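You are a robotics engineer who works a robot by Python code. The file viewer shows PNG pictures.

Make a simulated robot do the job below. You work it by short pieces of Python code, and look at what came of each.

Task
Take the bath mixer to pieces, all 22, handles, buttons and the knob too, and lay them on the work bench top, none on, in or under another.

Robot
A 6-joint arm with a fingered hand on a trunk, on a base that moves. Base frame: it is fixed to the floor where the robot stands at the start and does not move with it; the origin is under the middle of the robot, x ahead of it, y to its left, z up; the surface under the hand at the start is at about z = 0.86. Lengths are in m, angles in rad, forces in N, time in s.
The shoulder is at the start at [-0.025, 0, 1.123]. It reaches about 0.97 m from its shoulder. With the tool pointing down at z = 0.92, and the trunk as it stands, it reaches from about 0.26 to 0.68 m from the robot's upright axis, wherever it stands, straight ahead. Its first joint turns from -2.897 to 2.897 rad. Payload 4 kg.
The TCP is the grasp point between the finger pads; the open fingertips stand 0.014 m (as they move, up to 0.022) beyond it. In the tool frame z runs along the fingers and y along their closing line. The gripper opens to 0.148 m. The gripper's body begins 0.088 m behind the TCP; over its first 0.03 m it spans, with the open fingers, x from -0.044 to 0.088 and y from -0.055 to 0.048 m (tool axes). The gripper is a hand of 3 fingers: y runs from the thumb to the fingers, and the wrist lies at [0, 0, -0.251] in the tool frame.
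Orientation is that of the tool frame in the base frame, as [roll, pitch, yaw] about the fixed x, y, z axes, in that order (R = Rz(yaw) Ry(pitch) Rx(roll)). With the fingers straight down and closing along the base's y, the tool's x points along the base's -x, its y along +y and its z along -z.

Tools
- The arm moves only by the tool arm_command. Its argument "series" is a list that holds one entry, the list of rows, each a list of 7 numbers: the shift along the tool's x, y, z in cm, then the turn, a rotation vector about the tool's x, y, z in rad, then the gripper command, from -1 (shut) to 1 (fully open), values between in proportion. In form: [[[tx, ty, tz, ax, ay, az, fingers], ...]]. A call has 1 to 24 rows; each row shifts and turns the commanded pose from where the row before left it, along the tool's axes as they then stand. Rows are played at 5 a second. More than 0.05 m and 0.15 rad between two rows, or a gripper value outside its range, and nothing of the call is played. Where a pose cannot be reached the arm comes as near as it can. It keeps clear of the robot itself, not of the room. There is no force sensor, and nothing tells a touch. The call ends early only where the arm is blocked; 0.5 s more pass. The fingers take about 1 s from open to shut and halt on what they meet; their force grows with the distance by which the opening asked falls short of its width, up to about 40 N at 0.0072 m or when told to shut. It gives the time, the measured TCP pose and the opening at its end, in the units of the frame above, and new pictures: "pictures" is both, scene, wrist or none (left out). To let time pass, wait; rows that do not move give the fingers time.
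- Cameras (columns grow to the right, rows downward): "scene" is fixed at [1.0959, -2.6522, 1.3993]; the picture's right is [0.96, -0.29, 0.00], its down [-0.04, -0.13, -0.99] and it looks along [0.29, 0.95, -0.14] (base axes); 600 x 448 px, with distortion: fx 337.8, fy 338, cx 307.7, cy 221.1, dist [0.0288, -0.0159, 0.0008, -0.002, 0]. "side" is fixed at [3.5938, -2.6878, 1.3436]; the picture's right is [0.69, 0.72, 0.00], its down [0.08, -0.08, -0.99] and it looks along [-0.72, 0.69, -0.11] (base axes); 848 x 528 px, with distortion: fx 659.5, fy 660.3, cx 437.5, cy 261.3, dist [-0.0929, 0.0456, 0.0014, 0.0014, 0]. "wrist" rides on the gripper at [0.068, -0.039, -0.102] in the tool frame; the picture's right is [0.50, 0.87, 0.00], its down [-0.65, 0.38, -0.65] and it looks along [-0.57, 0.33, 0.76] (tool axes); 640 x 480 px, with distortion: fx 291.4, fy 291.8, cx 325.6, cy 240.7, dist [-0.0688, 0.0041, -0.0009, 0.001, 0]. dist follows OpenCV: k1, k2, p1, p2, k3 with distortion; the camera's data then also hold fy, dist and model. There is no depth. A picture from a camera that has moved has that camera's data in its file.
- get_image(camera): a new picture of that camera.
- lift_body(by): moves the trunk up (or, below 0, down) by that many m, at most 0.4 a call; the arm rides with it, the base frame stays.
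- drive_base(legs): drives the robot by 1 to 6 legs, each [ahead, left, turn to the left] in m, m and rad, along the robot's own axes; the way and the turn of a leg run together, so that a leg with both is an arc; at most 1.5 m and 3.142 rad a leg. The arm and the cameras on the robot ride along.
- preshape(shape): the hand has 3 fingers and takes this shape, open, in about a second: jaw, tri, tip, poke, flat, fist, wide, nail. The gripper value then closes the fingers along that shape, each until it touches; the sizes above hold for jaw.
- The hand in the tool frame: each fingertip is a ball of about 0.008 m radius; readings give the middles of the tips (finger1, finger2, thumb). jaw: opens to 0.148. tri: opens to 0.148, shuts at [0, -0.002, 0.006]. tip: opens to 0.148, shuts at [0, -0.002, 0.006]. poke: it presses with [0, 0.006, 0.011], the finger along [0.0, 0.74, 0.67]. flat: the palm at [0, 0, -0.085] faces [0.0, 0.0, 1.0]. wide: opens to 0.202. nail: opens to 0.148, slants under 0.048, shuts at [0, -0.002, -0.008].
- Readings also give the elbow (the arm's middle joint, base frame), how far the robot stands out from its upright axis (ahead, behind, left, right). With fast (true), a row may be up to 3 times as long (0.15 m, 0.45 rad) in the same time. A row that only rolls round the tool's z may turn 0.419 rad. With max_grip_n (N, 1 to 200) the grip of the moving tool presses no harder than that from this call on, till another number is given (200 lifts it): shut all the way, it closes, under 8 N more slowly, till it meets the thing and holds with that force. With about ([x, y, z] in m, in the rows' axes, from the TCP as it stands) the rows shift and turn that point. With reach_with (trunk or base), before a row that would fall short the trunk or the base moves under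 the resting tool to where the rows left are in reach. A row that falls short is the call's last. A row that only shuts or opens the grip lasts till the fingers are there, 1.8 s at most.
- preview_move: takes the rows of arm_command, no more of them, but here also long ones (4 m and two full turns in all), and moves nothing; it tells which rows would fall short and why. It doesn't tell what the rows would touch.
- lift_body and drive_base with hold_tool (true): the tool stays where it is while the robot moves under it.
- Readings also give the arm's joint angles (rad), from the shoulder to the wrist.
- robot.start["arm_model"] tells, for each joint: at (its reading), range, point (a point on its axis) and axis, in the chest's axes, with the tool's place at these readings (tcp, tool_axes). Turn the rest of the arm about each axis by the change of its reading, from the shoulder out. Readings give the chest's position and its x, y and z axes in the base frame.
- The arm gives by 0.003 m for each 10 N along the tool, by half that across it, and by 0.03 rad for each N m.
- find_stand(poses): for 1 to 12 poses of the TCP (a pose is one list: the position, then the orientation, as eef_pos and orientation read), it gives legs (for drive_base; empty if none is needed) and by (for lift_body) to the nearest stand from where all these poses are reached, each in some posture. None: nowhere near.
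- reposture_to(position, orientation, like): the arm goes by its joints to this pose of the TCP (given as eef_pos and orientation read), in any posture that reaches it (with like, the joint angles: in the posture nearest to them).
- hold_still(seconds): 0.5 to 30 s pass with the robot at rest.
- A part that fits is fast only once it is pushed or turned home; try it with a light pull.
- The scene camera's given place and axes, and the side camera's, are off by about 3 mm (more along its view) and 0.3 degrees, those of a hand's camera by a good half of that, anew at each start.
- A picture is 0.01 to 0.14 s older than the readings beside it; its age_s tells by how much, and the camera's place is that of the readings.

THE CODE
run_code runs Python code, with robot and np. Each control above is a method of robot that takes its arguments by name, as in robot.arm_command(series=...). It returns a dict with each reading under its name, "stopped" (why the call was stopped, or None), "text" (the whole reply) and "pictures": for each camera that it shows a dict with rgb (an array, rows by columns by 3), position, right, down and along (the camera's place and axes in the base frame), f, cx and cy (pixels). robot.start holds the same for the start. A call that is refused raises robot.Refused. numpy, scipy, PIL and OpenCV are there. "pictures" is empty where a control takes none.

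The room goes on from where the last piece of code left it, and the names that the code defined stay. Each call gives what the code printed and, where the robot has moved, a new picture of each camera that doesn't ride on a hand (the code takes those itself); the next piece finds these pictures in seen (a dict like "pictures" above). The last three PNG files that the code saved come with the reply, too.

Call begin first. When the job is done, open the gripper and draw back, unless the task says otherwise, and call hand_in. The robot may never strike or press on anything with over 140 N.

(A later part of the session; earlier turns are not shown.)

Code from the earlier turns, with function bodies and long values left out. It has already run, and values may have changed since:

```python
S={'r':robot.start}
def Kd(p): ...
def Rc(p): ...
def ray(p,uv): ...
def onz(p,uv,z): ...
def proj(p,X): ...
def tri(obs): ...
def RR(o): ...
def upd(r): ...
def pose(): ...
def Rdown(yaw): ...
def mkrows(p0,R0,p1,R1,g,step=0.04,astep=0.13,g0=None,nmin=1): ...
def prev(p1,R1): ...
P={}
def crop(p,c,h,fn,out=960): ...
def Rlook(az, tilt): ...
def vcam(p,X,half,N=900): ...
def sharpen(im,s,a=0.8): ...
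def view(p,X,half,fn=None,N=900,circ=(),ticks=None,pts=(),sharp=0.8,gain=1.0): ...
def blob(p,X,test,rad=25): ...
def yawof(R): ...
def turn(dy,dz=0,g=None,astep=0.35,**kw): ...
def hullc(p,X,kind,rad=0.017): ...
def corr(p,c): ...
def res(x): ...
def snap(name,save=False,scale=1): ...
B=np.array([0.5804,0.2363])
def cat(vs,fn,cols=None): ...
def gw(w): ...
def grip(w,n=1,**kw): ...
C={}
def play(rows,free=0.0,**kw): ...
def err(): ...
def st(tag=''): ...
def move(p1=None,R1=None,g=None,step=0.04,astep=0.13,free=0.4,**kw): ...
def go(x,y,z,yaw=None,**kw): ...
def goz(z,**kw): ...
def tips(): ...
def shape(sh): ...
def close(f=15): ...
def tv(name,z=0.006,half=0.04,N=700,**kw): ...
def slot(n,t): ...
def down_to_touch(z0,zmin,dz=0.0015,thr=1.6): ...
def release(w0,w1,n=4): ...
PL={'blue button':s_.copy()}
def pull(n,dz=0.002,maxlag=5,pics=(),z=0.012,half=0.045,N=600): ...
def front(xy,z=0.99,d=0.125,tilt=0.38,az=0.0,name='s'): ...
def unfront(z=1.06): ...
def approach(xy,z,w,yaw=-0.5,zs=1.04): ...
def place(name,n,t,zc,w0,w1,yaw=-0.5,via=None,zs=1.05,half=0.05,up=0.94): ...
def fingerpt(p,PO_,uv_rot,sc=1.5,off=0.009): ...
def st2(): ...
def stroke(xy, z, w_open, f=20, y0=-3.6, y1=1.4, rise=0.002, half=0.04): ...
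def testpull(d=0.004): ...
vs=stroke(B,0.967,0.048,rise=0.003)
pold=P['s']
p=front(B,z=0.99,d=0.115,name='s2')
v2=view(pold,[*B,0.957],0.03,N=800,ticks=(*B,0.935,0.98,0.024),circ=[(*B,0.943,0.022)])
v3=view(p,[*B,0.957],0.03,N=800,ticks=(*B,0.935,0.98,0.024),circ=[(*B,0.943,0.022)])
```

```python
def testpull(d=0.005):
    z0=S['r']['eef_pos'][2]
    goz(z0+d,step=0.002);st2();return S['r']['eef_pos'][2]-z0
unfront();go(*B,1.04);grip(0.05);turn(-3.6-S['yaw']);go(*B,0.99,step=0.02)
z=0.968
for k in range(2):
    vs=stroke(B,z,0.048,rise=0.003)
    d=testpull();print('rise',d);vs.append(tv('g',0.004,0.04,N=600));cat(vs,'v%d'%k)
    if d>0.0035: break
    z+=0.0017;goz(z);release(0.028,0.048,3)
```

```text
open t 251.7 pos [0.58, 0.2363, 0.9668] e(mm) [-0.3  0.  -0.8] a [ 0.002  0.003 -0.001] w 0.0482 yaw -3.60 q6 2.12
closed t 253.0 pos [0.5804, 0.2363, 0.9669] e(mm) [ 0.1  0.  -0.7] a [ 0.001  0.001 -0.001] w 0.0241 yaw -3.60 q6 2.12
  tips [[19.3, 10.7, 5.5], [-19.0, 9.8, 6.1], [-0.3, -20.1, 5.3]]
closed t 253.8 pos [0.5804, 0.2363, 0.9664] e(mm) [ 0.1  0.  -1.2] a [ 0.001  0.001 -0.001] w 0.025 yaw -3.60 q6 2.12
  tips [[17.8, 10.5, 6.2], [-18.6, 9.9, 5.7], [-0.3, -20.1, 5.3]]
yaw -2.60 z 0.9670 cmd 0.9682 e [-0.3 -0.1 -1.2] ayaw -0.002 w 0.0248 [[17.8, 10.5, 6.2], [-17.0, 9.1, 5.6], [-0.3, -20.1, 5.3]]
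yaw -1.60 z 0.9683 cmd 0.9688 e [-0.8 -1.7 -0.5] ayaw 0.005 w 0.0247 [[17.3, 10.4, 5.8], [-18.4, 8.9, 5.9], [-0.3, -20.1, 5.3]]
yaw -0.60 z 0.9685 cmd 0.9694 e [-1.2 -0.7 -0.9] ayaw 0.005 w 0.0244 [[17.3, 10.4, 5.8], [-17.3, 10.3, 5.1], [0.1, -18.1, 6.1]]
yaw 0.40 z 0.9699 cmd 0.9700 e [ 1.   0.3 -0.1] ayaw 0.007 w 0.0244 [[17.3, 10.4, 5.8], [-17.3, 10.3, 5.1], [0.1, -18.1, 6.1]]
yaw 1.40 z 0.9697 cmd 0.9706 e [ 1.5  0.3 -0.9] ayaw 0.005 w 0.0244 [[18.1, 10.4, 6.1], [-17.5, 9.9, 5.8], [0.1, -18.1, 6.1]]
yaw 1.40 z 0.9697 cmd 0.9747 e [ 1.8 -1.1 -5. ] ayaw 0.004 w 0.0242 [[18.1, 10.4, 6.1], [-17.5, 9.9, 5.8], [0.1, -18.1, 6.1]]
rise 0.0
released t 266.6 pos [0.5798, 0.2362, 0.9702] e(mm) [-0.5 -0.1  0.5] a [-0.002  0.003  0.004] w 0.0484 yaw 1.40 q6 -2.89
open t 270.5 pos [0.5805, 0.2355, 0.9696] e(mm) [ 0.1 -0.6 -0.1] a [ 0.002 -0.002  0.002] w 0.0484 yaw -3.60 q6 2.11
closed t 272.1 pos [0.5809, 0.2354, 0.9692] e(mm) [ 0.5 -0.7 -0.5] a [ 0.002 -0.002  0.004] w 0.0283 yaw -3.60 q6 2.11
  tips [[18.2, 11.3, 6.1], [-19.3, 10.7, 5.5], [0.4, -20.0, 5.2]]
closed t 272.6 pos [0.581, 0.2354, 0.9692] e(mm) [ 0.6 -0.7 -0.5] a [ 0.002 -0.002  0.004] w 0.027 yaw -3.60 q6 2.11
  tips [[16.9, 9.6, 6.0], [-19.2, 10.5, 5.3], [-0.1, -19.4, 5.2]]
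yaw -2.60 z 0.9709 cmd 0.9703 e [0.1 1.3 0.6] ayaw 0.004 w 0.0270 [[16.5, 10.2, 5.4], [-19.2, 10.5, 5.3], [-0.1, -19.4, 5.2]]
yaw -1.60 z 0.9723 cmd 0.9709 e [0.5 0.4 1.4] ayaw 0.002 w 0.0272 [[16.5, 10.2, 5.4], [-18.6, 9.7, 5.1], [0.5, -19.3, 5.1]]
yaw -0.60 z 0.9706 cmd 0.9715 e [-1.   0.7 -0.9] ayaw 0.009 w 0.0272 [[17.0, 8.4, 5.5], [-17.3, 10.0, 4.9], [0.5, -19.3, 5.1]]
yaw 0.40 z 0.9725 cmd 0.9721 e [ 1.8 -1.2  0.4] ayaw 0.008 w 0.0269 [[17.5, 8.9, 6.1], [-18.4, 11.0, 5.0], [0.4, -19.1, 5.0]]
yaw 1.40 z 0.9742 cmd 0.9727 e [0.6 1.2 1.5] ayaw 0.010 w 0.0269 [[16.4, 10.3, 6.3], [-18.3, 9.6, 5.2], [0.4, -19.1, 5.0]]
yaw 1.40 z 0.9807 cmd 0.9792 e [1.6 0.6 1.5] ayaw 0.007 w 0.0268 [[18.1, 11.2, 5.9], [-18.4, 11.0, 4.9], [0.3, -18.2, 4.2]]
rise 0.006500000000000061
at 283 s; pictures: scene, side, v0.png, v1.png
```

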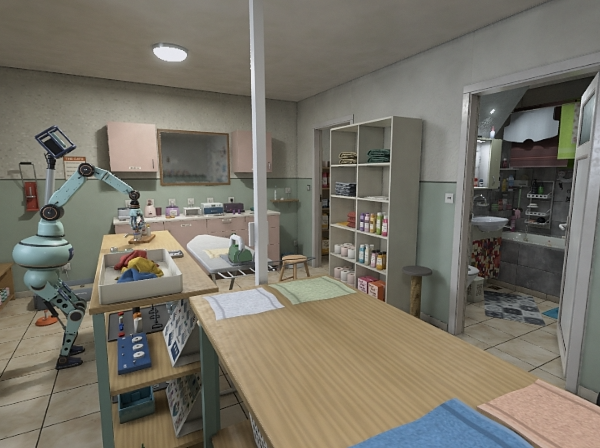

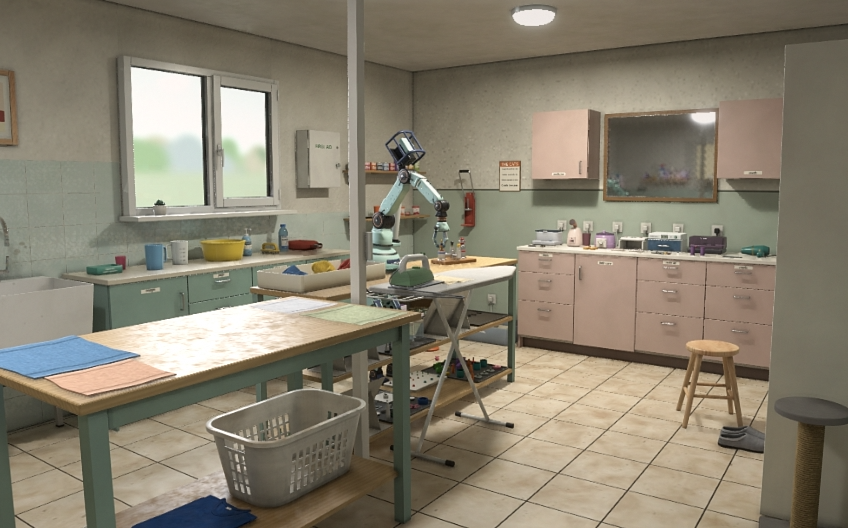

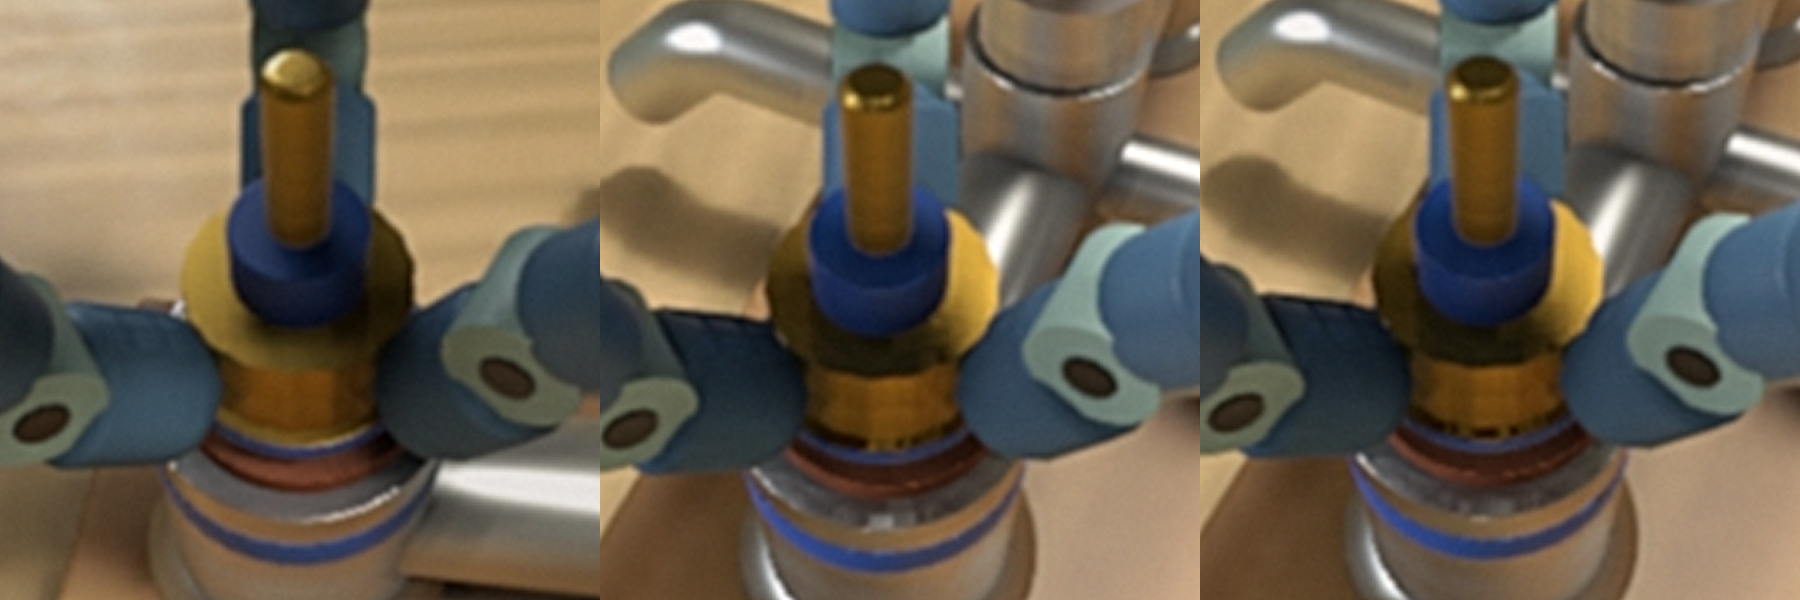

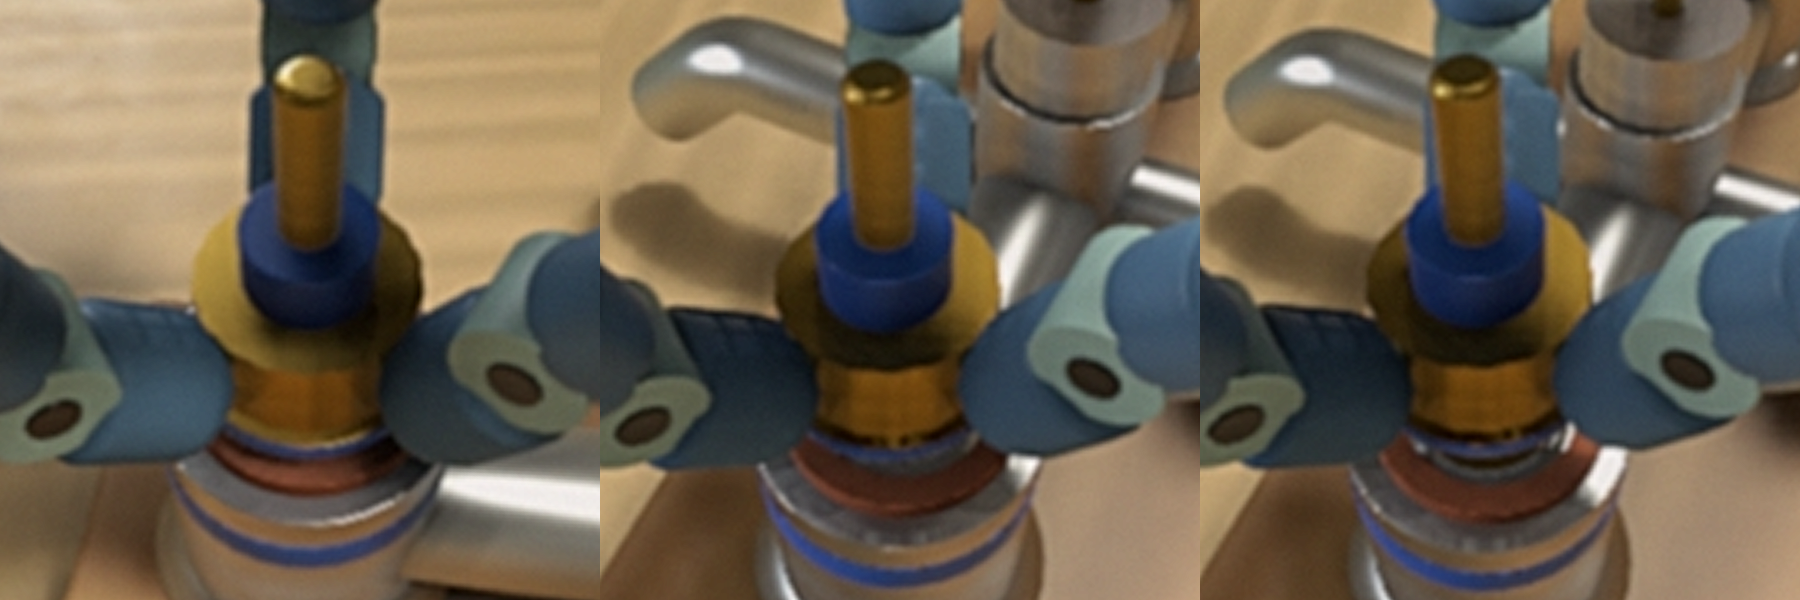

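```python
vs=[]
for z in [0.992,1.01,1.045]:
    goz(z,step=0.003);st2();vs.append(tv('g',0.02,0.05,N=600))
cat(vs,'v1')
```

```text
yaw 1.40 z 0.9940 cmd 0.9920 e [ 1.4 -1.   2. ] ayaw 0.007 w 0.0269 [[18.1, 11.2, 5.9], [-18.4, 11.0, 4.9], [0.3, -18.2, 4.2]]
yaw 1.40 z 1.0113 cmd 1.0100 e [1.1 0.2 1.3] ayaw 0.007 w 0.0265 [[18.1, 11.2, 5.9], [-18.4, 11.0, 4.9], [0.3, -18.2, 4.2]]
yaw 1.40 z 1.0467 cmd 1.0450 e [-0.1 -0.5  1.7] ayaw 0.007 w 0.0267 [[18.1, 11.2, 5.9], [-18.4, 11.0, 4.9], [0.3, -18.2, 4.2]]
at 289 s; pictures: scene, side, v1.png
```

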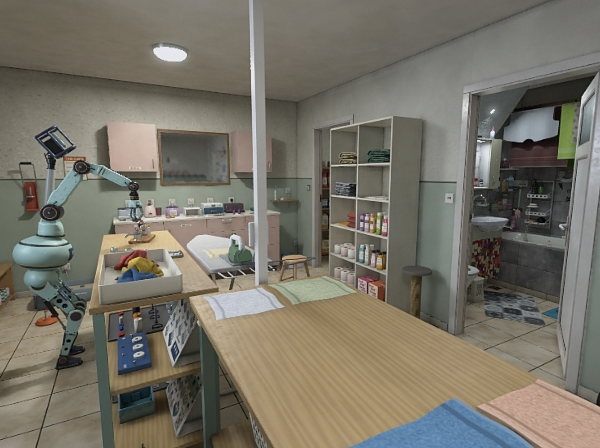

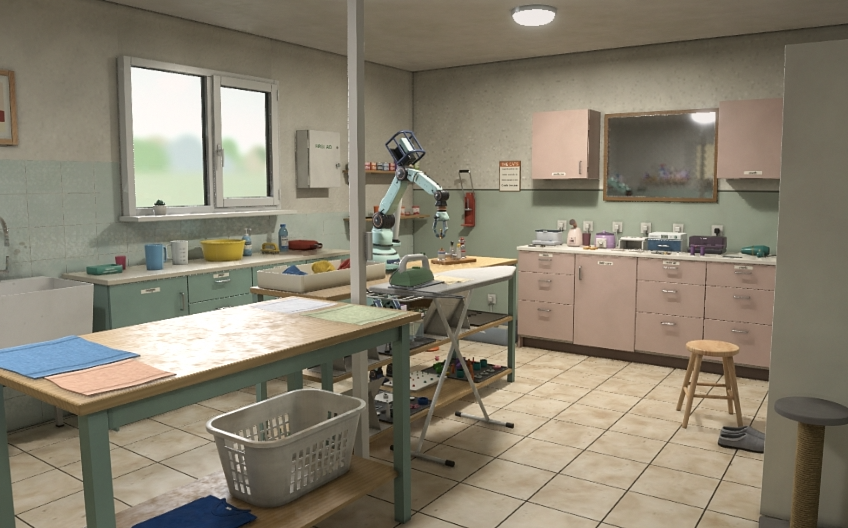

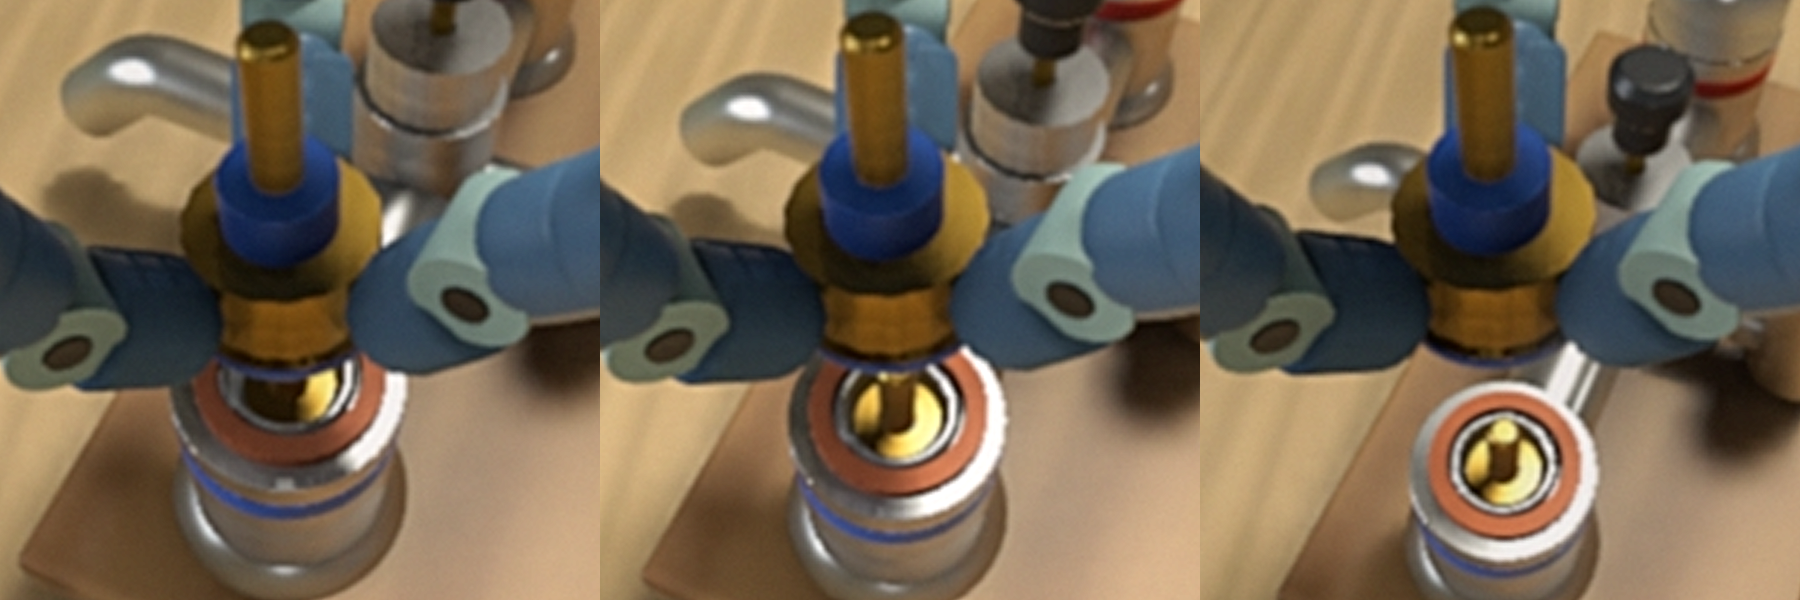

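```python
close(12)
s_=slot(0.64,-0.13)
turn(-0.5-S['yaw'],astep=0.25)
go(0.62,0.1,1.05);go(*s_,0.95);go(*s_,0.92);st()
va=tv('g',0.02,0.05,N=600)
ok=down_to_touch(0.902,0.874,thr=1.6);print(ok)
vb=tv('g',0.02,0.05,N=600);cat([va,vb],'v1')
```

```text
closed t 289.8 pos [0.5803, 0.2355, 1.0466] e(mm) [-0.1 -0.6  1.6] a [-0.004  0.001  0.007] w 0.0272 yaw 1.40 q6 -2.89
  tips [[18.1, 11.2, 5.9], [-18.8, 11.0, 5.4], [0.3, -18.2, 4.2]]
 t 295.6 pos [0.6538, 0.0079, 0.9196] e(mm) [ 0.5  0.2 -0.2] a [-0.     0.001  0.001] w 0.0268 yaw -0.49 q6 -1.42
 t 296.4 pos [0.6541, 0.0074, 0.9018] e(mm) [ 0.5 -0.2 -0.1] a [-0.     0.     0.001] w 0.0268 yaw -0.49 q6 -1.42
   cmd 0.9004 meas 0.9016 e 1.2 w 0.0268 tipz [0.8957 0.8968 0.8966]
   cmd 0.8989 meas 0.9006 e 1.7 w 0.0269 tipz [0.8947 0.8958 0.8956]
True
at 297 s; pictures: scene, side, v1.png
```

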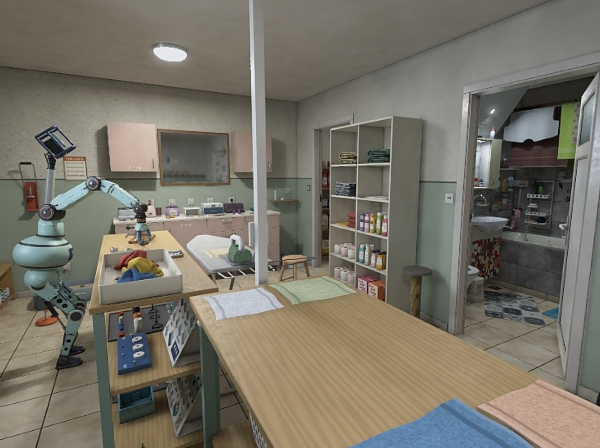

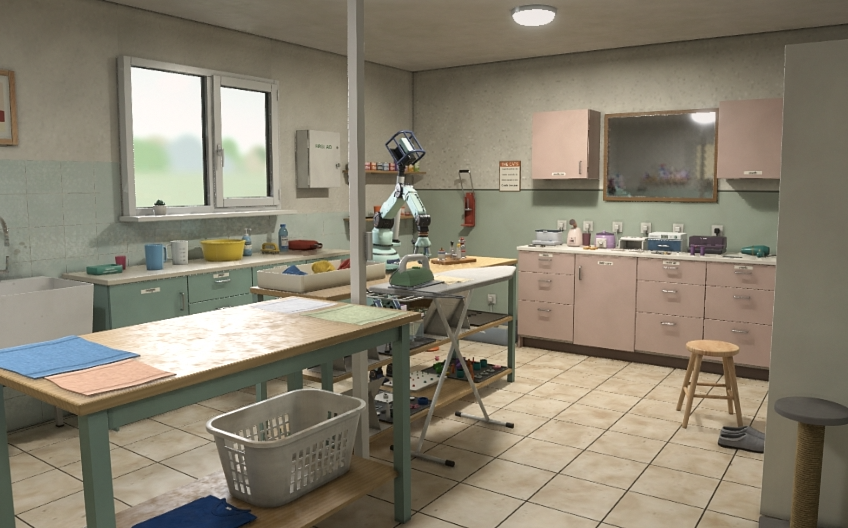

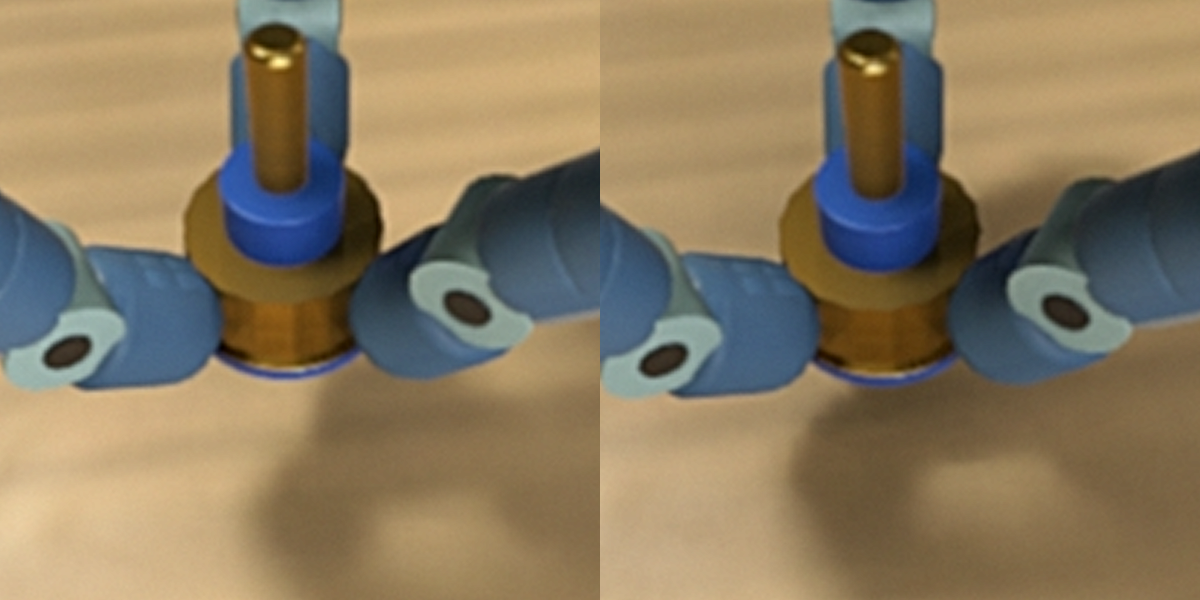

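```python
def down_to_touch(z0,zmin,dz=0.0015,thr=2.7):
    if z0 is not None: goz(z0,step=0.015,free=0.3)
    log=[]
    while C['p'][2]>zmin:
        goz(C['p'][2]-dz);e=err()[0][2];log.append('%.4f/%.1f'%(S['r']['eef_pos'][2],e))
        if e>thr: print('touch',log,'w',S['r']['gripper_width']);return True
    print('no touch',log);return False
ok=down_to_touch(None,0.874)
vb=tv('g',0.02,0.05,N=600,fn='v1')
```

```text
touch ['0.8991/1.7', '0.8972/1.3', '0.8963/1.9', '0.8948/1.9', '0.8934/2.0', '0.8918/1.9', '0.8908/2.4', '0.8891/2.2', '0.8877/2.3', '0.8856/1.7', '0.8834/1.0', '0.8831/2.2', '0.8840/4.6'] w 0.027
at 305 s; pictures: scene, side, v1.png
```

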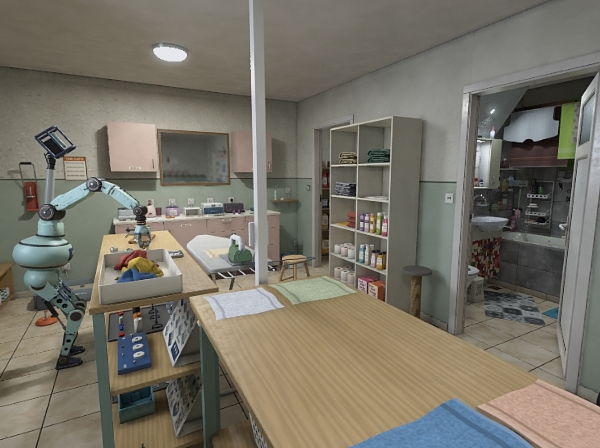

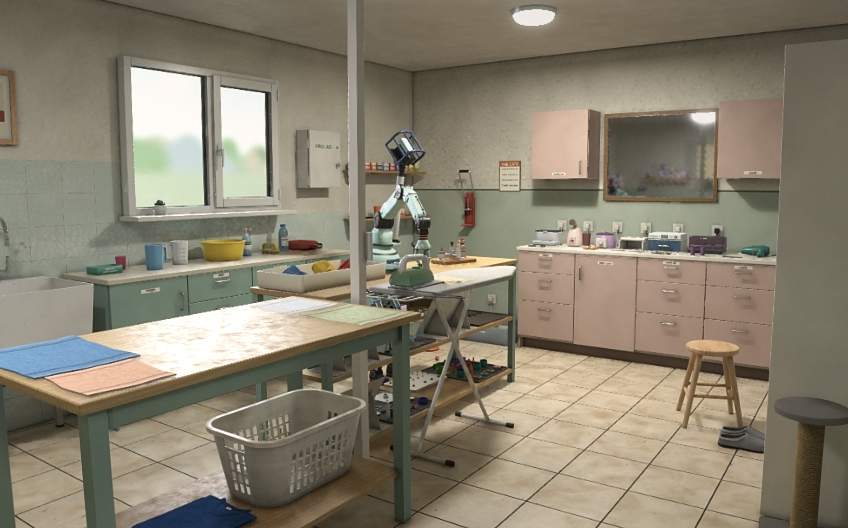

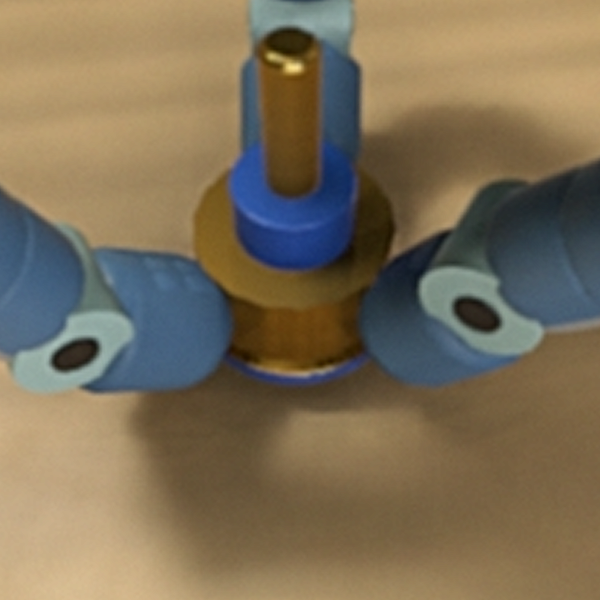

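```python
goz(0.882);release(0.028,0.056,6)
goz(0.96,step=0.012)
vc=view(snap('g'),[*s_,0.885],0.05,N=600);PL['cold headgear']=s_.copy();cat([vc],'v0')
goz(1.02);grip(0.08);go(*B,1.02);go(*B,0.99);st()
p=snap('h2');v2=view(p,[*B,0.948],0.03,N=800,circ=[(*B,0.943,0.023)])
goz(1.05)
p=front(B,z=0.98,d=0.11,name='s2')
v3=view(p,[*B,0.948],0.03,N=800,ticks=(*B,0.93,0.97,0.024),circ=[(*B,0.943,0.023)]);
cat([v2,v3],'v1')
```

```text
released t 308.2 pos [0.6533, 0.0077, 0.884] e(mm) [-0.3  0.1  2. ] a [-0.001 -0.001  0.001] w 0.0556 yaw -0.49 q6 -1.42
 t 314.4 pos [0.5807, 0.2371, 0.991] e(mm) [0.2 0.5 0.6] a [-0.001 -0.     0.   ] w 0.0791 yaw -0.49 q6 -0.99
 t 318.7 pos [0.4712, 0.235, 0.9803] e(mm) [ 0.5 -0.8  0.2] a [ 0.001  0.002 -0.002] w 0.1466 yaw -0.56 q6 -0.62
at 319 s; pictures: scene, side, v0.png, v1.png
```

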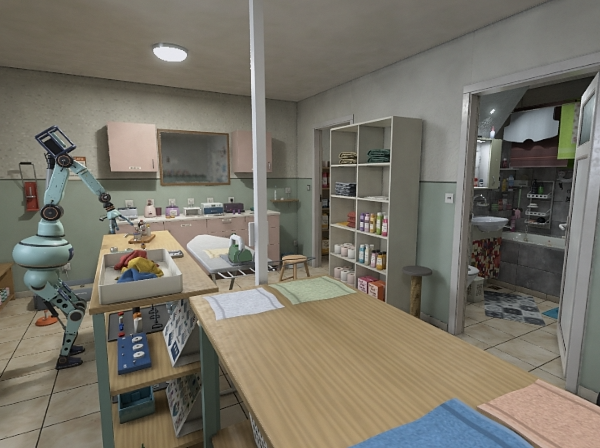

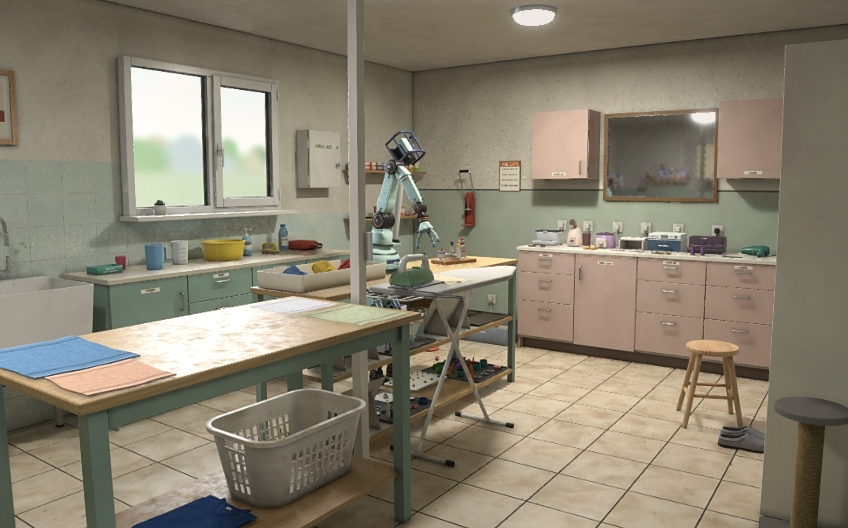

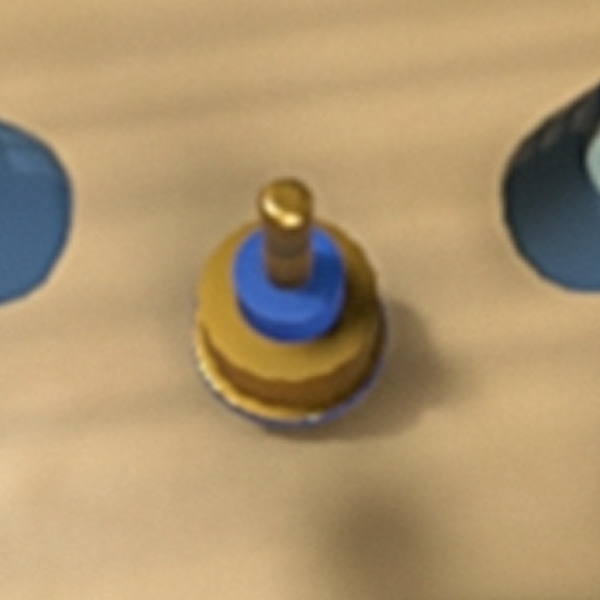

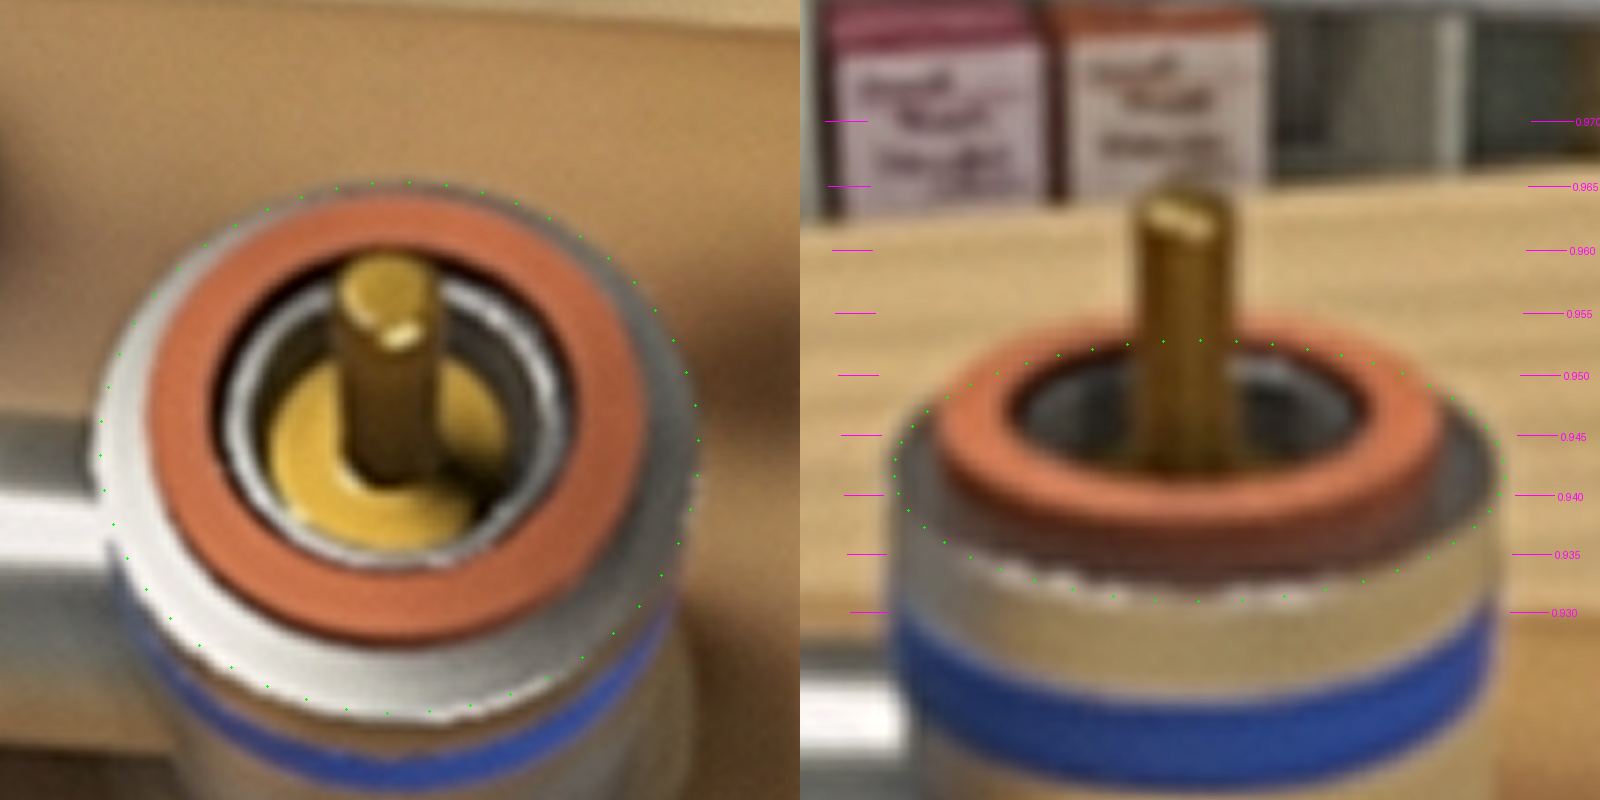

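```python
unfront(1.04)
approach(B,0.9635,0.024,zs=1.02)
close(5)
v0=tv('g',0.012,0.035,N=600);cat([v0],'v0')
pull(4,dz=0.003,maxlag=3.5,pics=(0,1,3),z=0.018,half=0.035)
```

```text
at t 326.0 pos [0.5803, 0.2363, 0.9632] e(mm) [-0.1  0.  -0.3] a [-0.001 -0.001  0.   ] w 0.0248 yaw -0.50 q6 -0.98
closed t 327.4 pos [0.5811, 0.2357, 0.962] e(mm) [ 0.7 -0.6 -1.5] a [-0.001 -0.001  0.   ] w 0.0062 yaw -0.50 q6 -0.98
  tips [[7.5, 5.2, 6.1], [-8.9, 5.3, 6.1], [-0.5, -10.7, 4.8]]
  cmd 0.9665 e [-0.4 -1.   0.6] w 0.0069 [[7.5, 5.2, 6.1], [-9.2, 5.4, 5.1], [-0.5, -10.7, 4.8]]
  cmd 0.9695 e [ 1.3 -0.1  0.8] w 0.0069 [[7.5, 5.2, 6.1], [-9.2, 5.4, 5.1], [-0.5, -10.7, 4.8]]
  cmd 0.9725 e [ 0.5  1.  -0.5] w 0.0045 [[7.5, 5.2, 6.1], [-8.7, 4.6, 6.3], [0.0, -10.5, 5.8]]
  cmd 0.9755 e [1.4 1.2 0.8] w 0.0045 [[8.5, 5.7, 6.0], [-8.7, 4.6, 6.3], [0.0, -10.5, 5.8]]
at 330 s; pictures: scene, side, v0.png, v1.png
```

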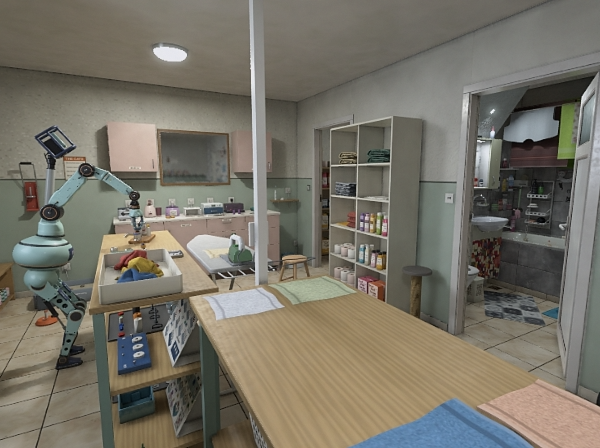

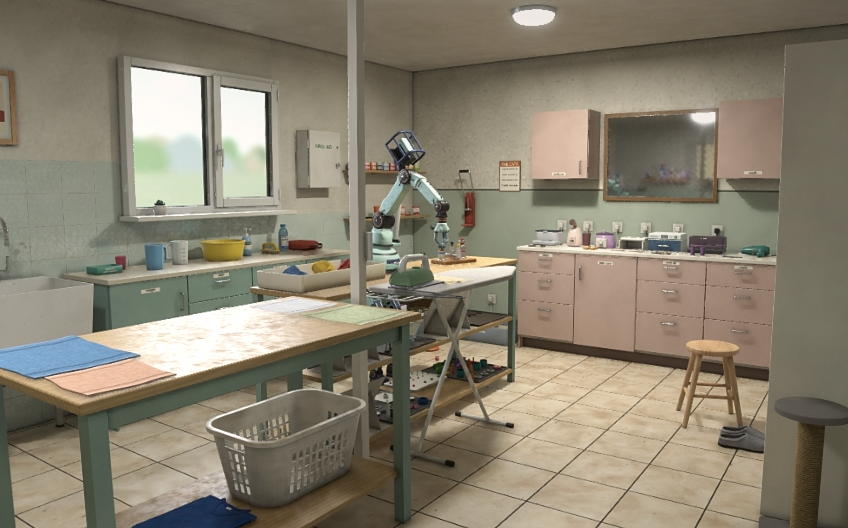

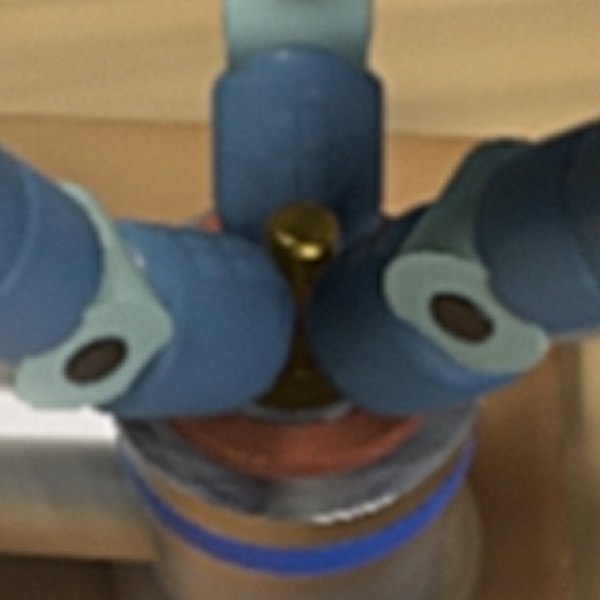

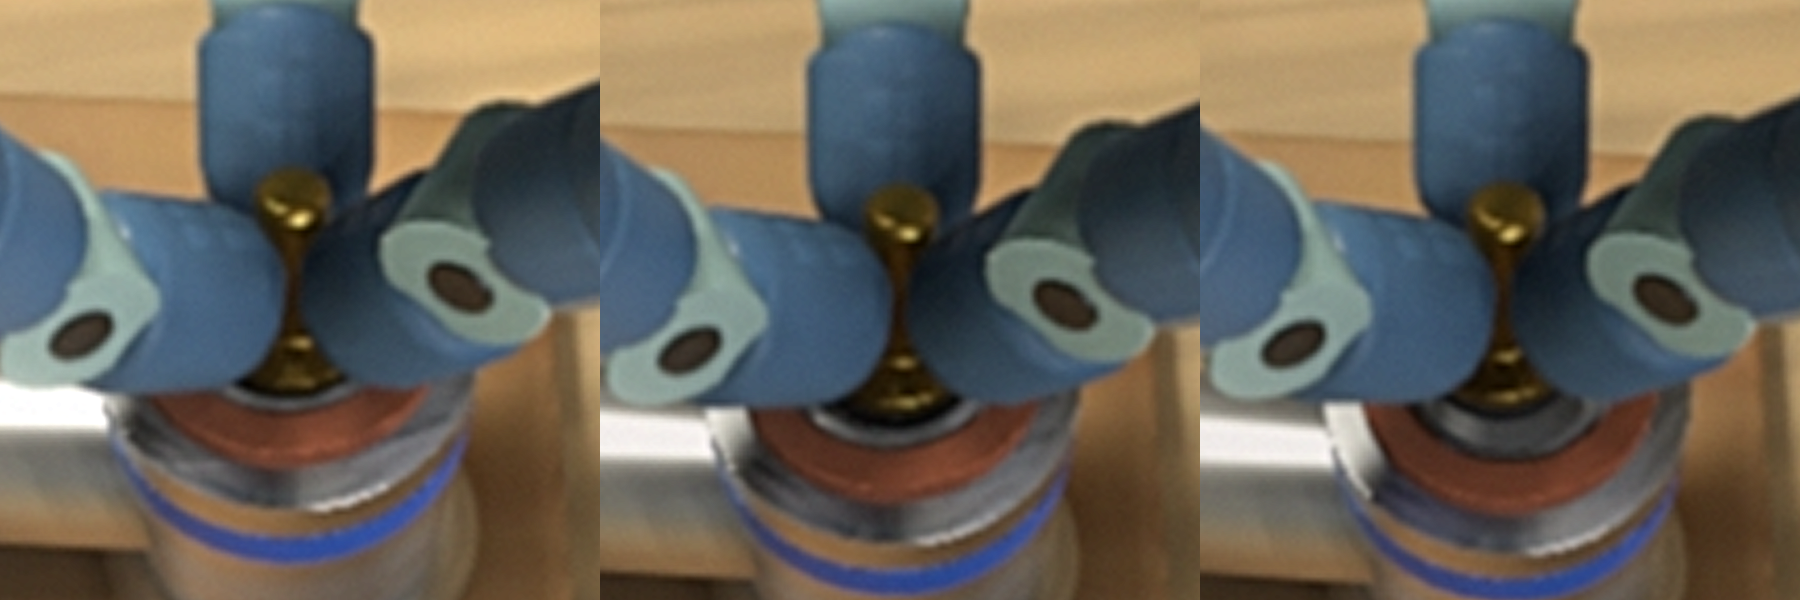

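```python
def down_to_touch(z0,zmin,dz=0.0015,thr=2.2):
    if z0 is not None: goz(z0,step=0.015,free=0.3)
    log=[];es=[err()[0][2]]
    while C['p'][2]>zmin:
        goz(C['p'][2]-dz);e=err()[0][2];log.append('%.4f/%.1f'%(S['r']['eef_pos'][2],e))
        base=max(0.3,np.median(es))
        if e-base>thr: print('touch',log,'w',S['r']['gripper_width']);S['base']=base;return True
        es.append(e)
    print('no touch',log);return False
def setdown(n,t,z0,zmin,yaw=-0.5,via=None,zs=1.05,half=0.04,zv=0.015):
    S['slot']=s_=slot(n,t)
    if C['p'][2]<zs-0.002: goz(zs,step=0.015)
    if abs(yaw-S['yaw'])>1: turn(yaw-S['yaw'],astep=0.25)
    if via is not None: go(*via,zs)
    go(*s_,zs if via is None else 0.98,yaw);go(*s_,z0+0.02,step=0.03)
    S['va']=tv('g',zv,half,N=600)
    ok=down_to_touch(z0,zmin)
    S['vb']=tv('g',zv,half,N=600);cat([S['va'],S['vb']],'v0');return ok
def letgo(name,w0,w1,up=0.95,half=0.045,back=0.002):
    goz(C['p'][2]+back);release(w0,w1,5);goz(up,step=0.012)
    vc=view(snap('g'),[*S['slot'],0.872],half,N=600);PL[name]=S['slot'].copy()
    cat([S['va'],S['vb'],vc],'v0')
goz(1.0,step=0.005)
v1=tv('g',0.03,0.04,N=600,fn='v1')
setdown(0.55,-0.14,0.902,0.884,via=(0.57,0.12),zs=1.02)
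```

```text
no touch ['0.9010/0.6', '0.8994/0.5', '0.8987/1.3', '0.8972/1.3', '0.8959/1.5', '0.8949/2.0', '0.8917/0.3', '0.8898/-0.1', '0.8891/0.7', '0.8888/1.9', '0.8867/1.3', '0.8862/2.3']
at 343 s; pictures: scene, side, v1.png, v0.png
```

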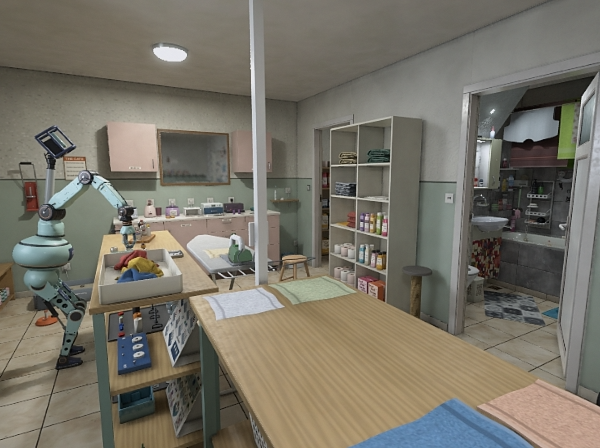

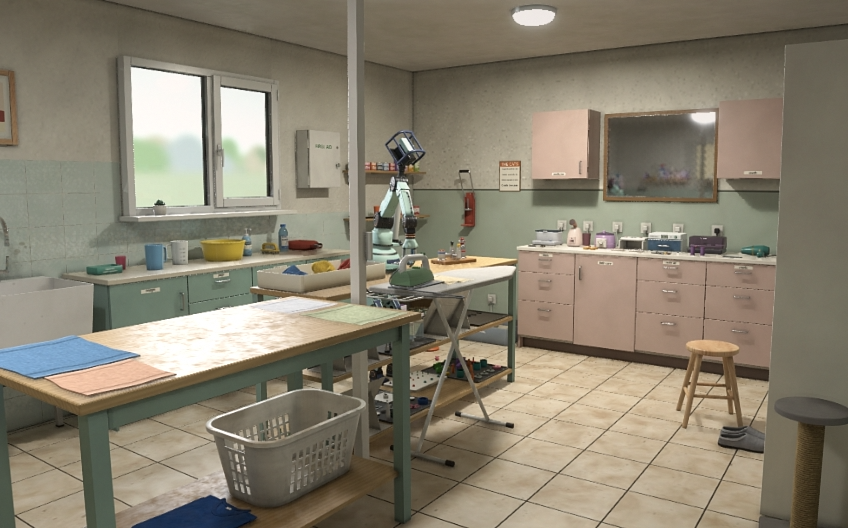

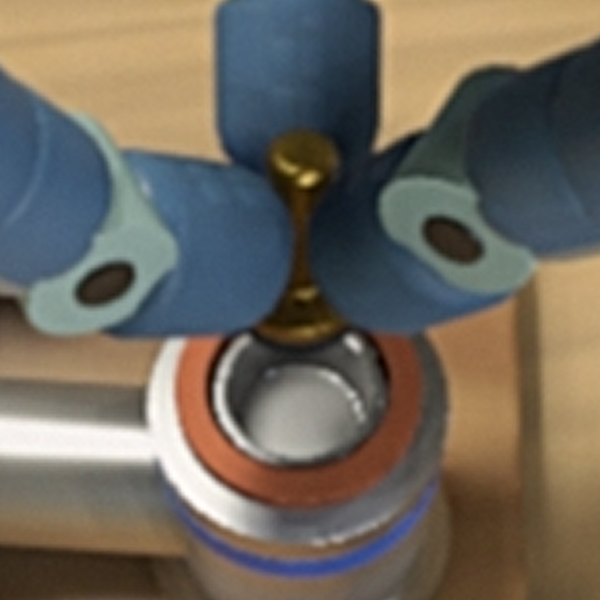

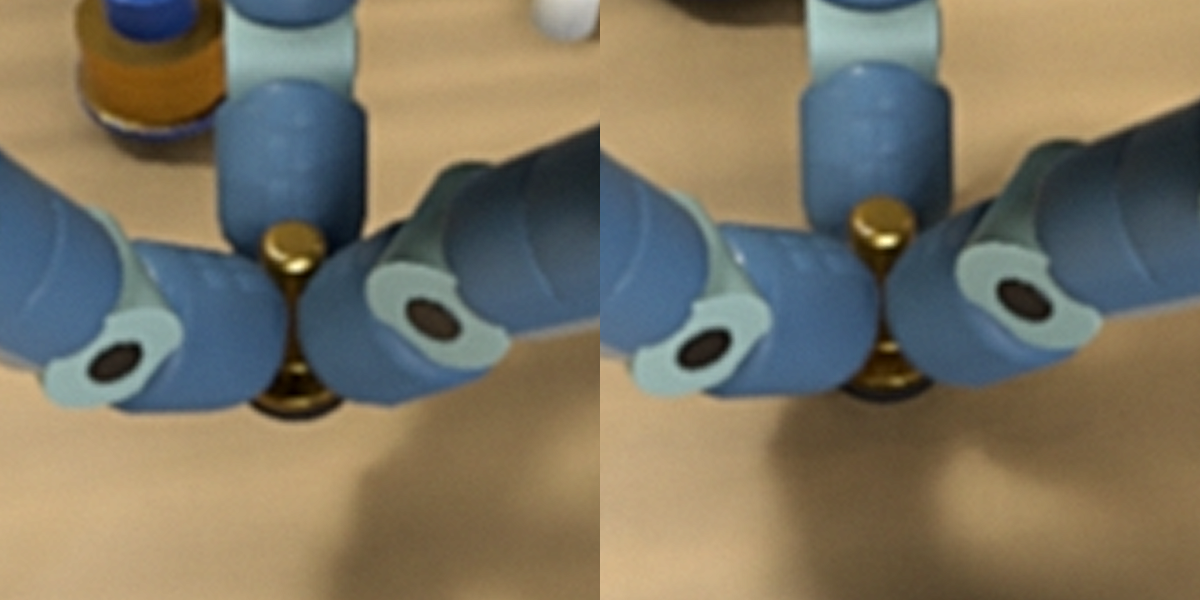

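```python
ok=down_to_touch(None,0.8805,thr=1.2)
S['vb']=tv('g',0.015,0.04,N=600);cat([S['va'],S['vb']],'v0')
```

```text
touch ['0.8860/3.6'] w 0.0065
at 344 s; pictures: scene, side, v0.png
```

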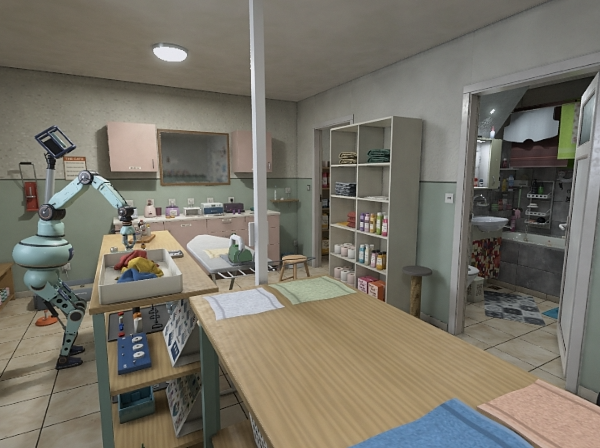

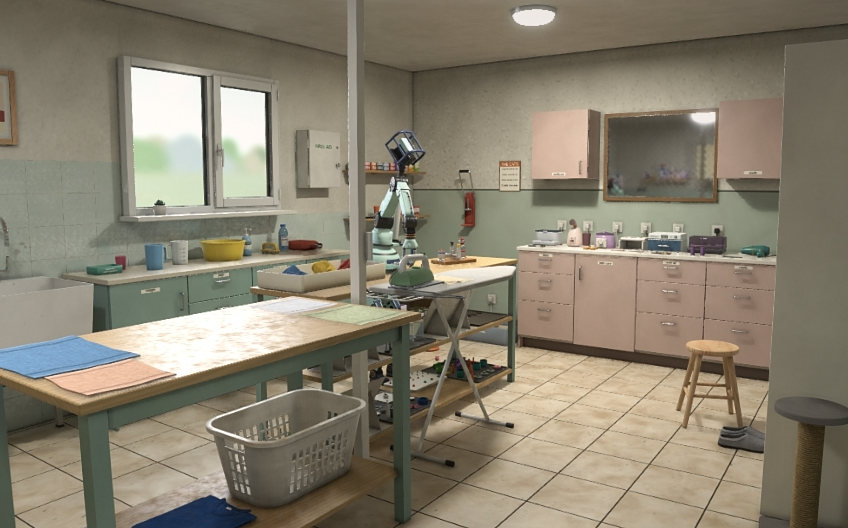

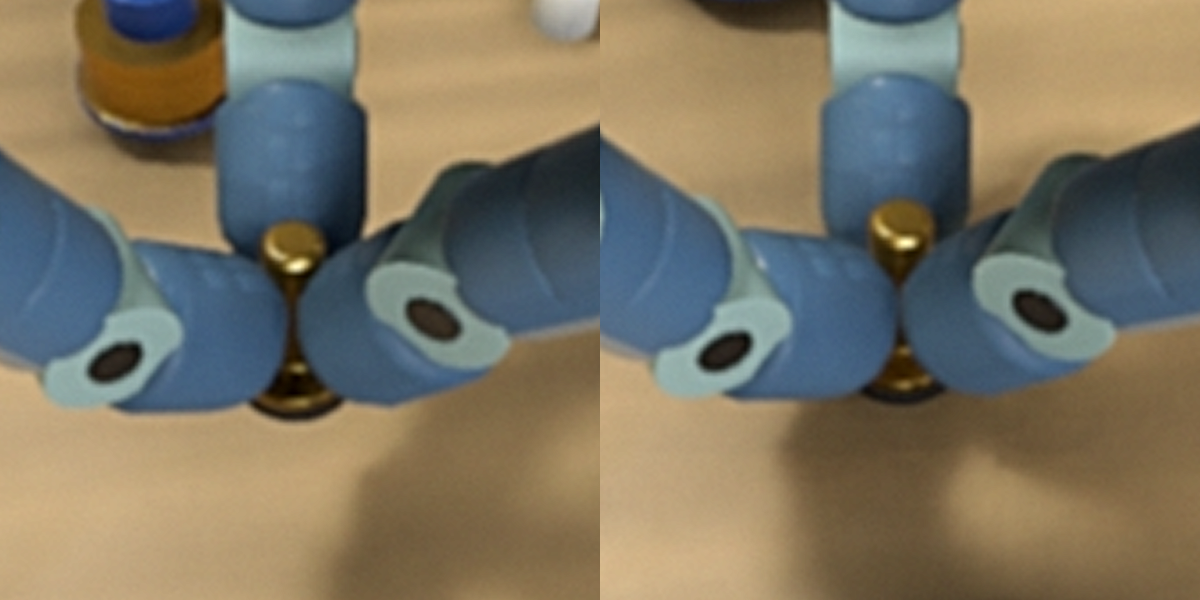

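```python
letgo('cold jumper',0.007,0.03,back=0.0025)
goz(0.98);s_=slot(0.48,0.0);go(*s_,0.98)
shape('nail');grip(0.046);print(S['r']['gripper_width'],S['r']['fingertips'])
go(*s_,0.90);
va=tv('g',-0.008,0.05,N=900)
ok=down_to_touch(0.875,0.855);print(tips())
vb=tv('g',-0.008,0.05,N=900);cat([va,vb],'v1')
goz(0.9)
```

```text
released t 346.7 pos [0.5677, -0.0198, 0.8851] e(mm) [0.1 1.5 0.2] a [-0.001 -0.001 -0.001] w 0.0314 yaw -0.50 q6 -1.53
0.0473 [[0.0255, 0.0146, -0.0089], [-0.0259, 0.015, -0.008], [0.0001, -0.0314, -0.0088]]
touch ['0.8736/0.3', '0.8723/0.5', '0.8704/0.1', '0.8689/0.1', '0.8664/-0.9', '0.8656/-0.2', '0.8647/0.4', '0.8617/-1.1', '0.8615/0.2', '0.8620/2.2', '0.8615/3.2'] w 0.0478
[[0.4519 0.1275 0.8701]
 [0.5001 0.1024 0.8695]
 [0.4534 0.0739 0.8702]]
at 363 s; pictures: scene, side, v0.png, v1.png
```

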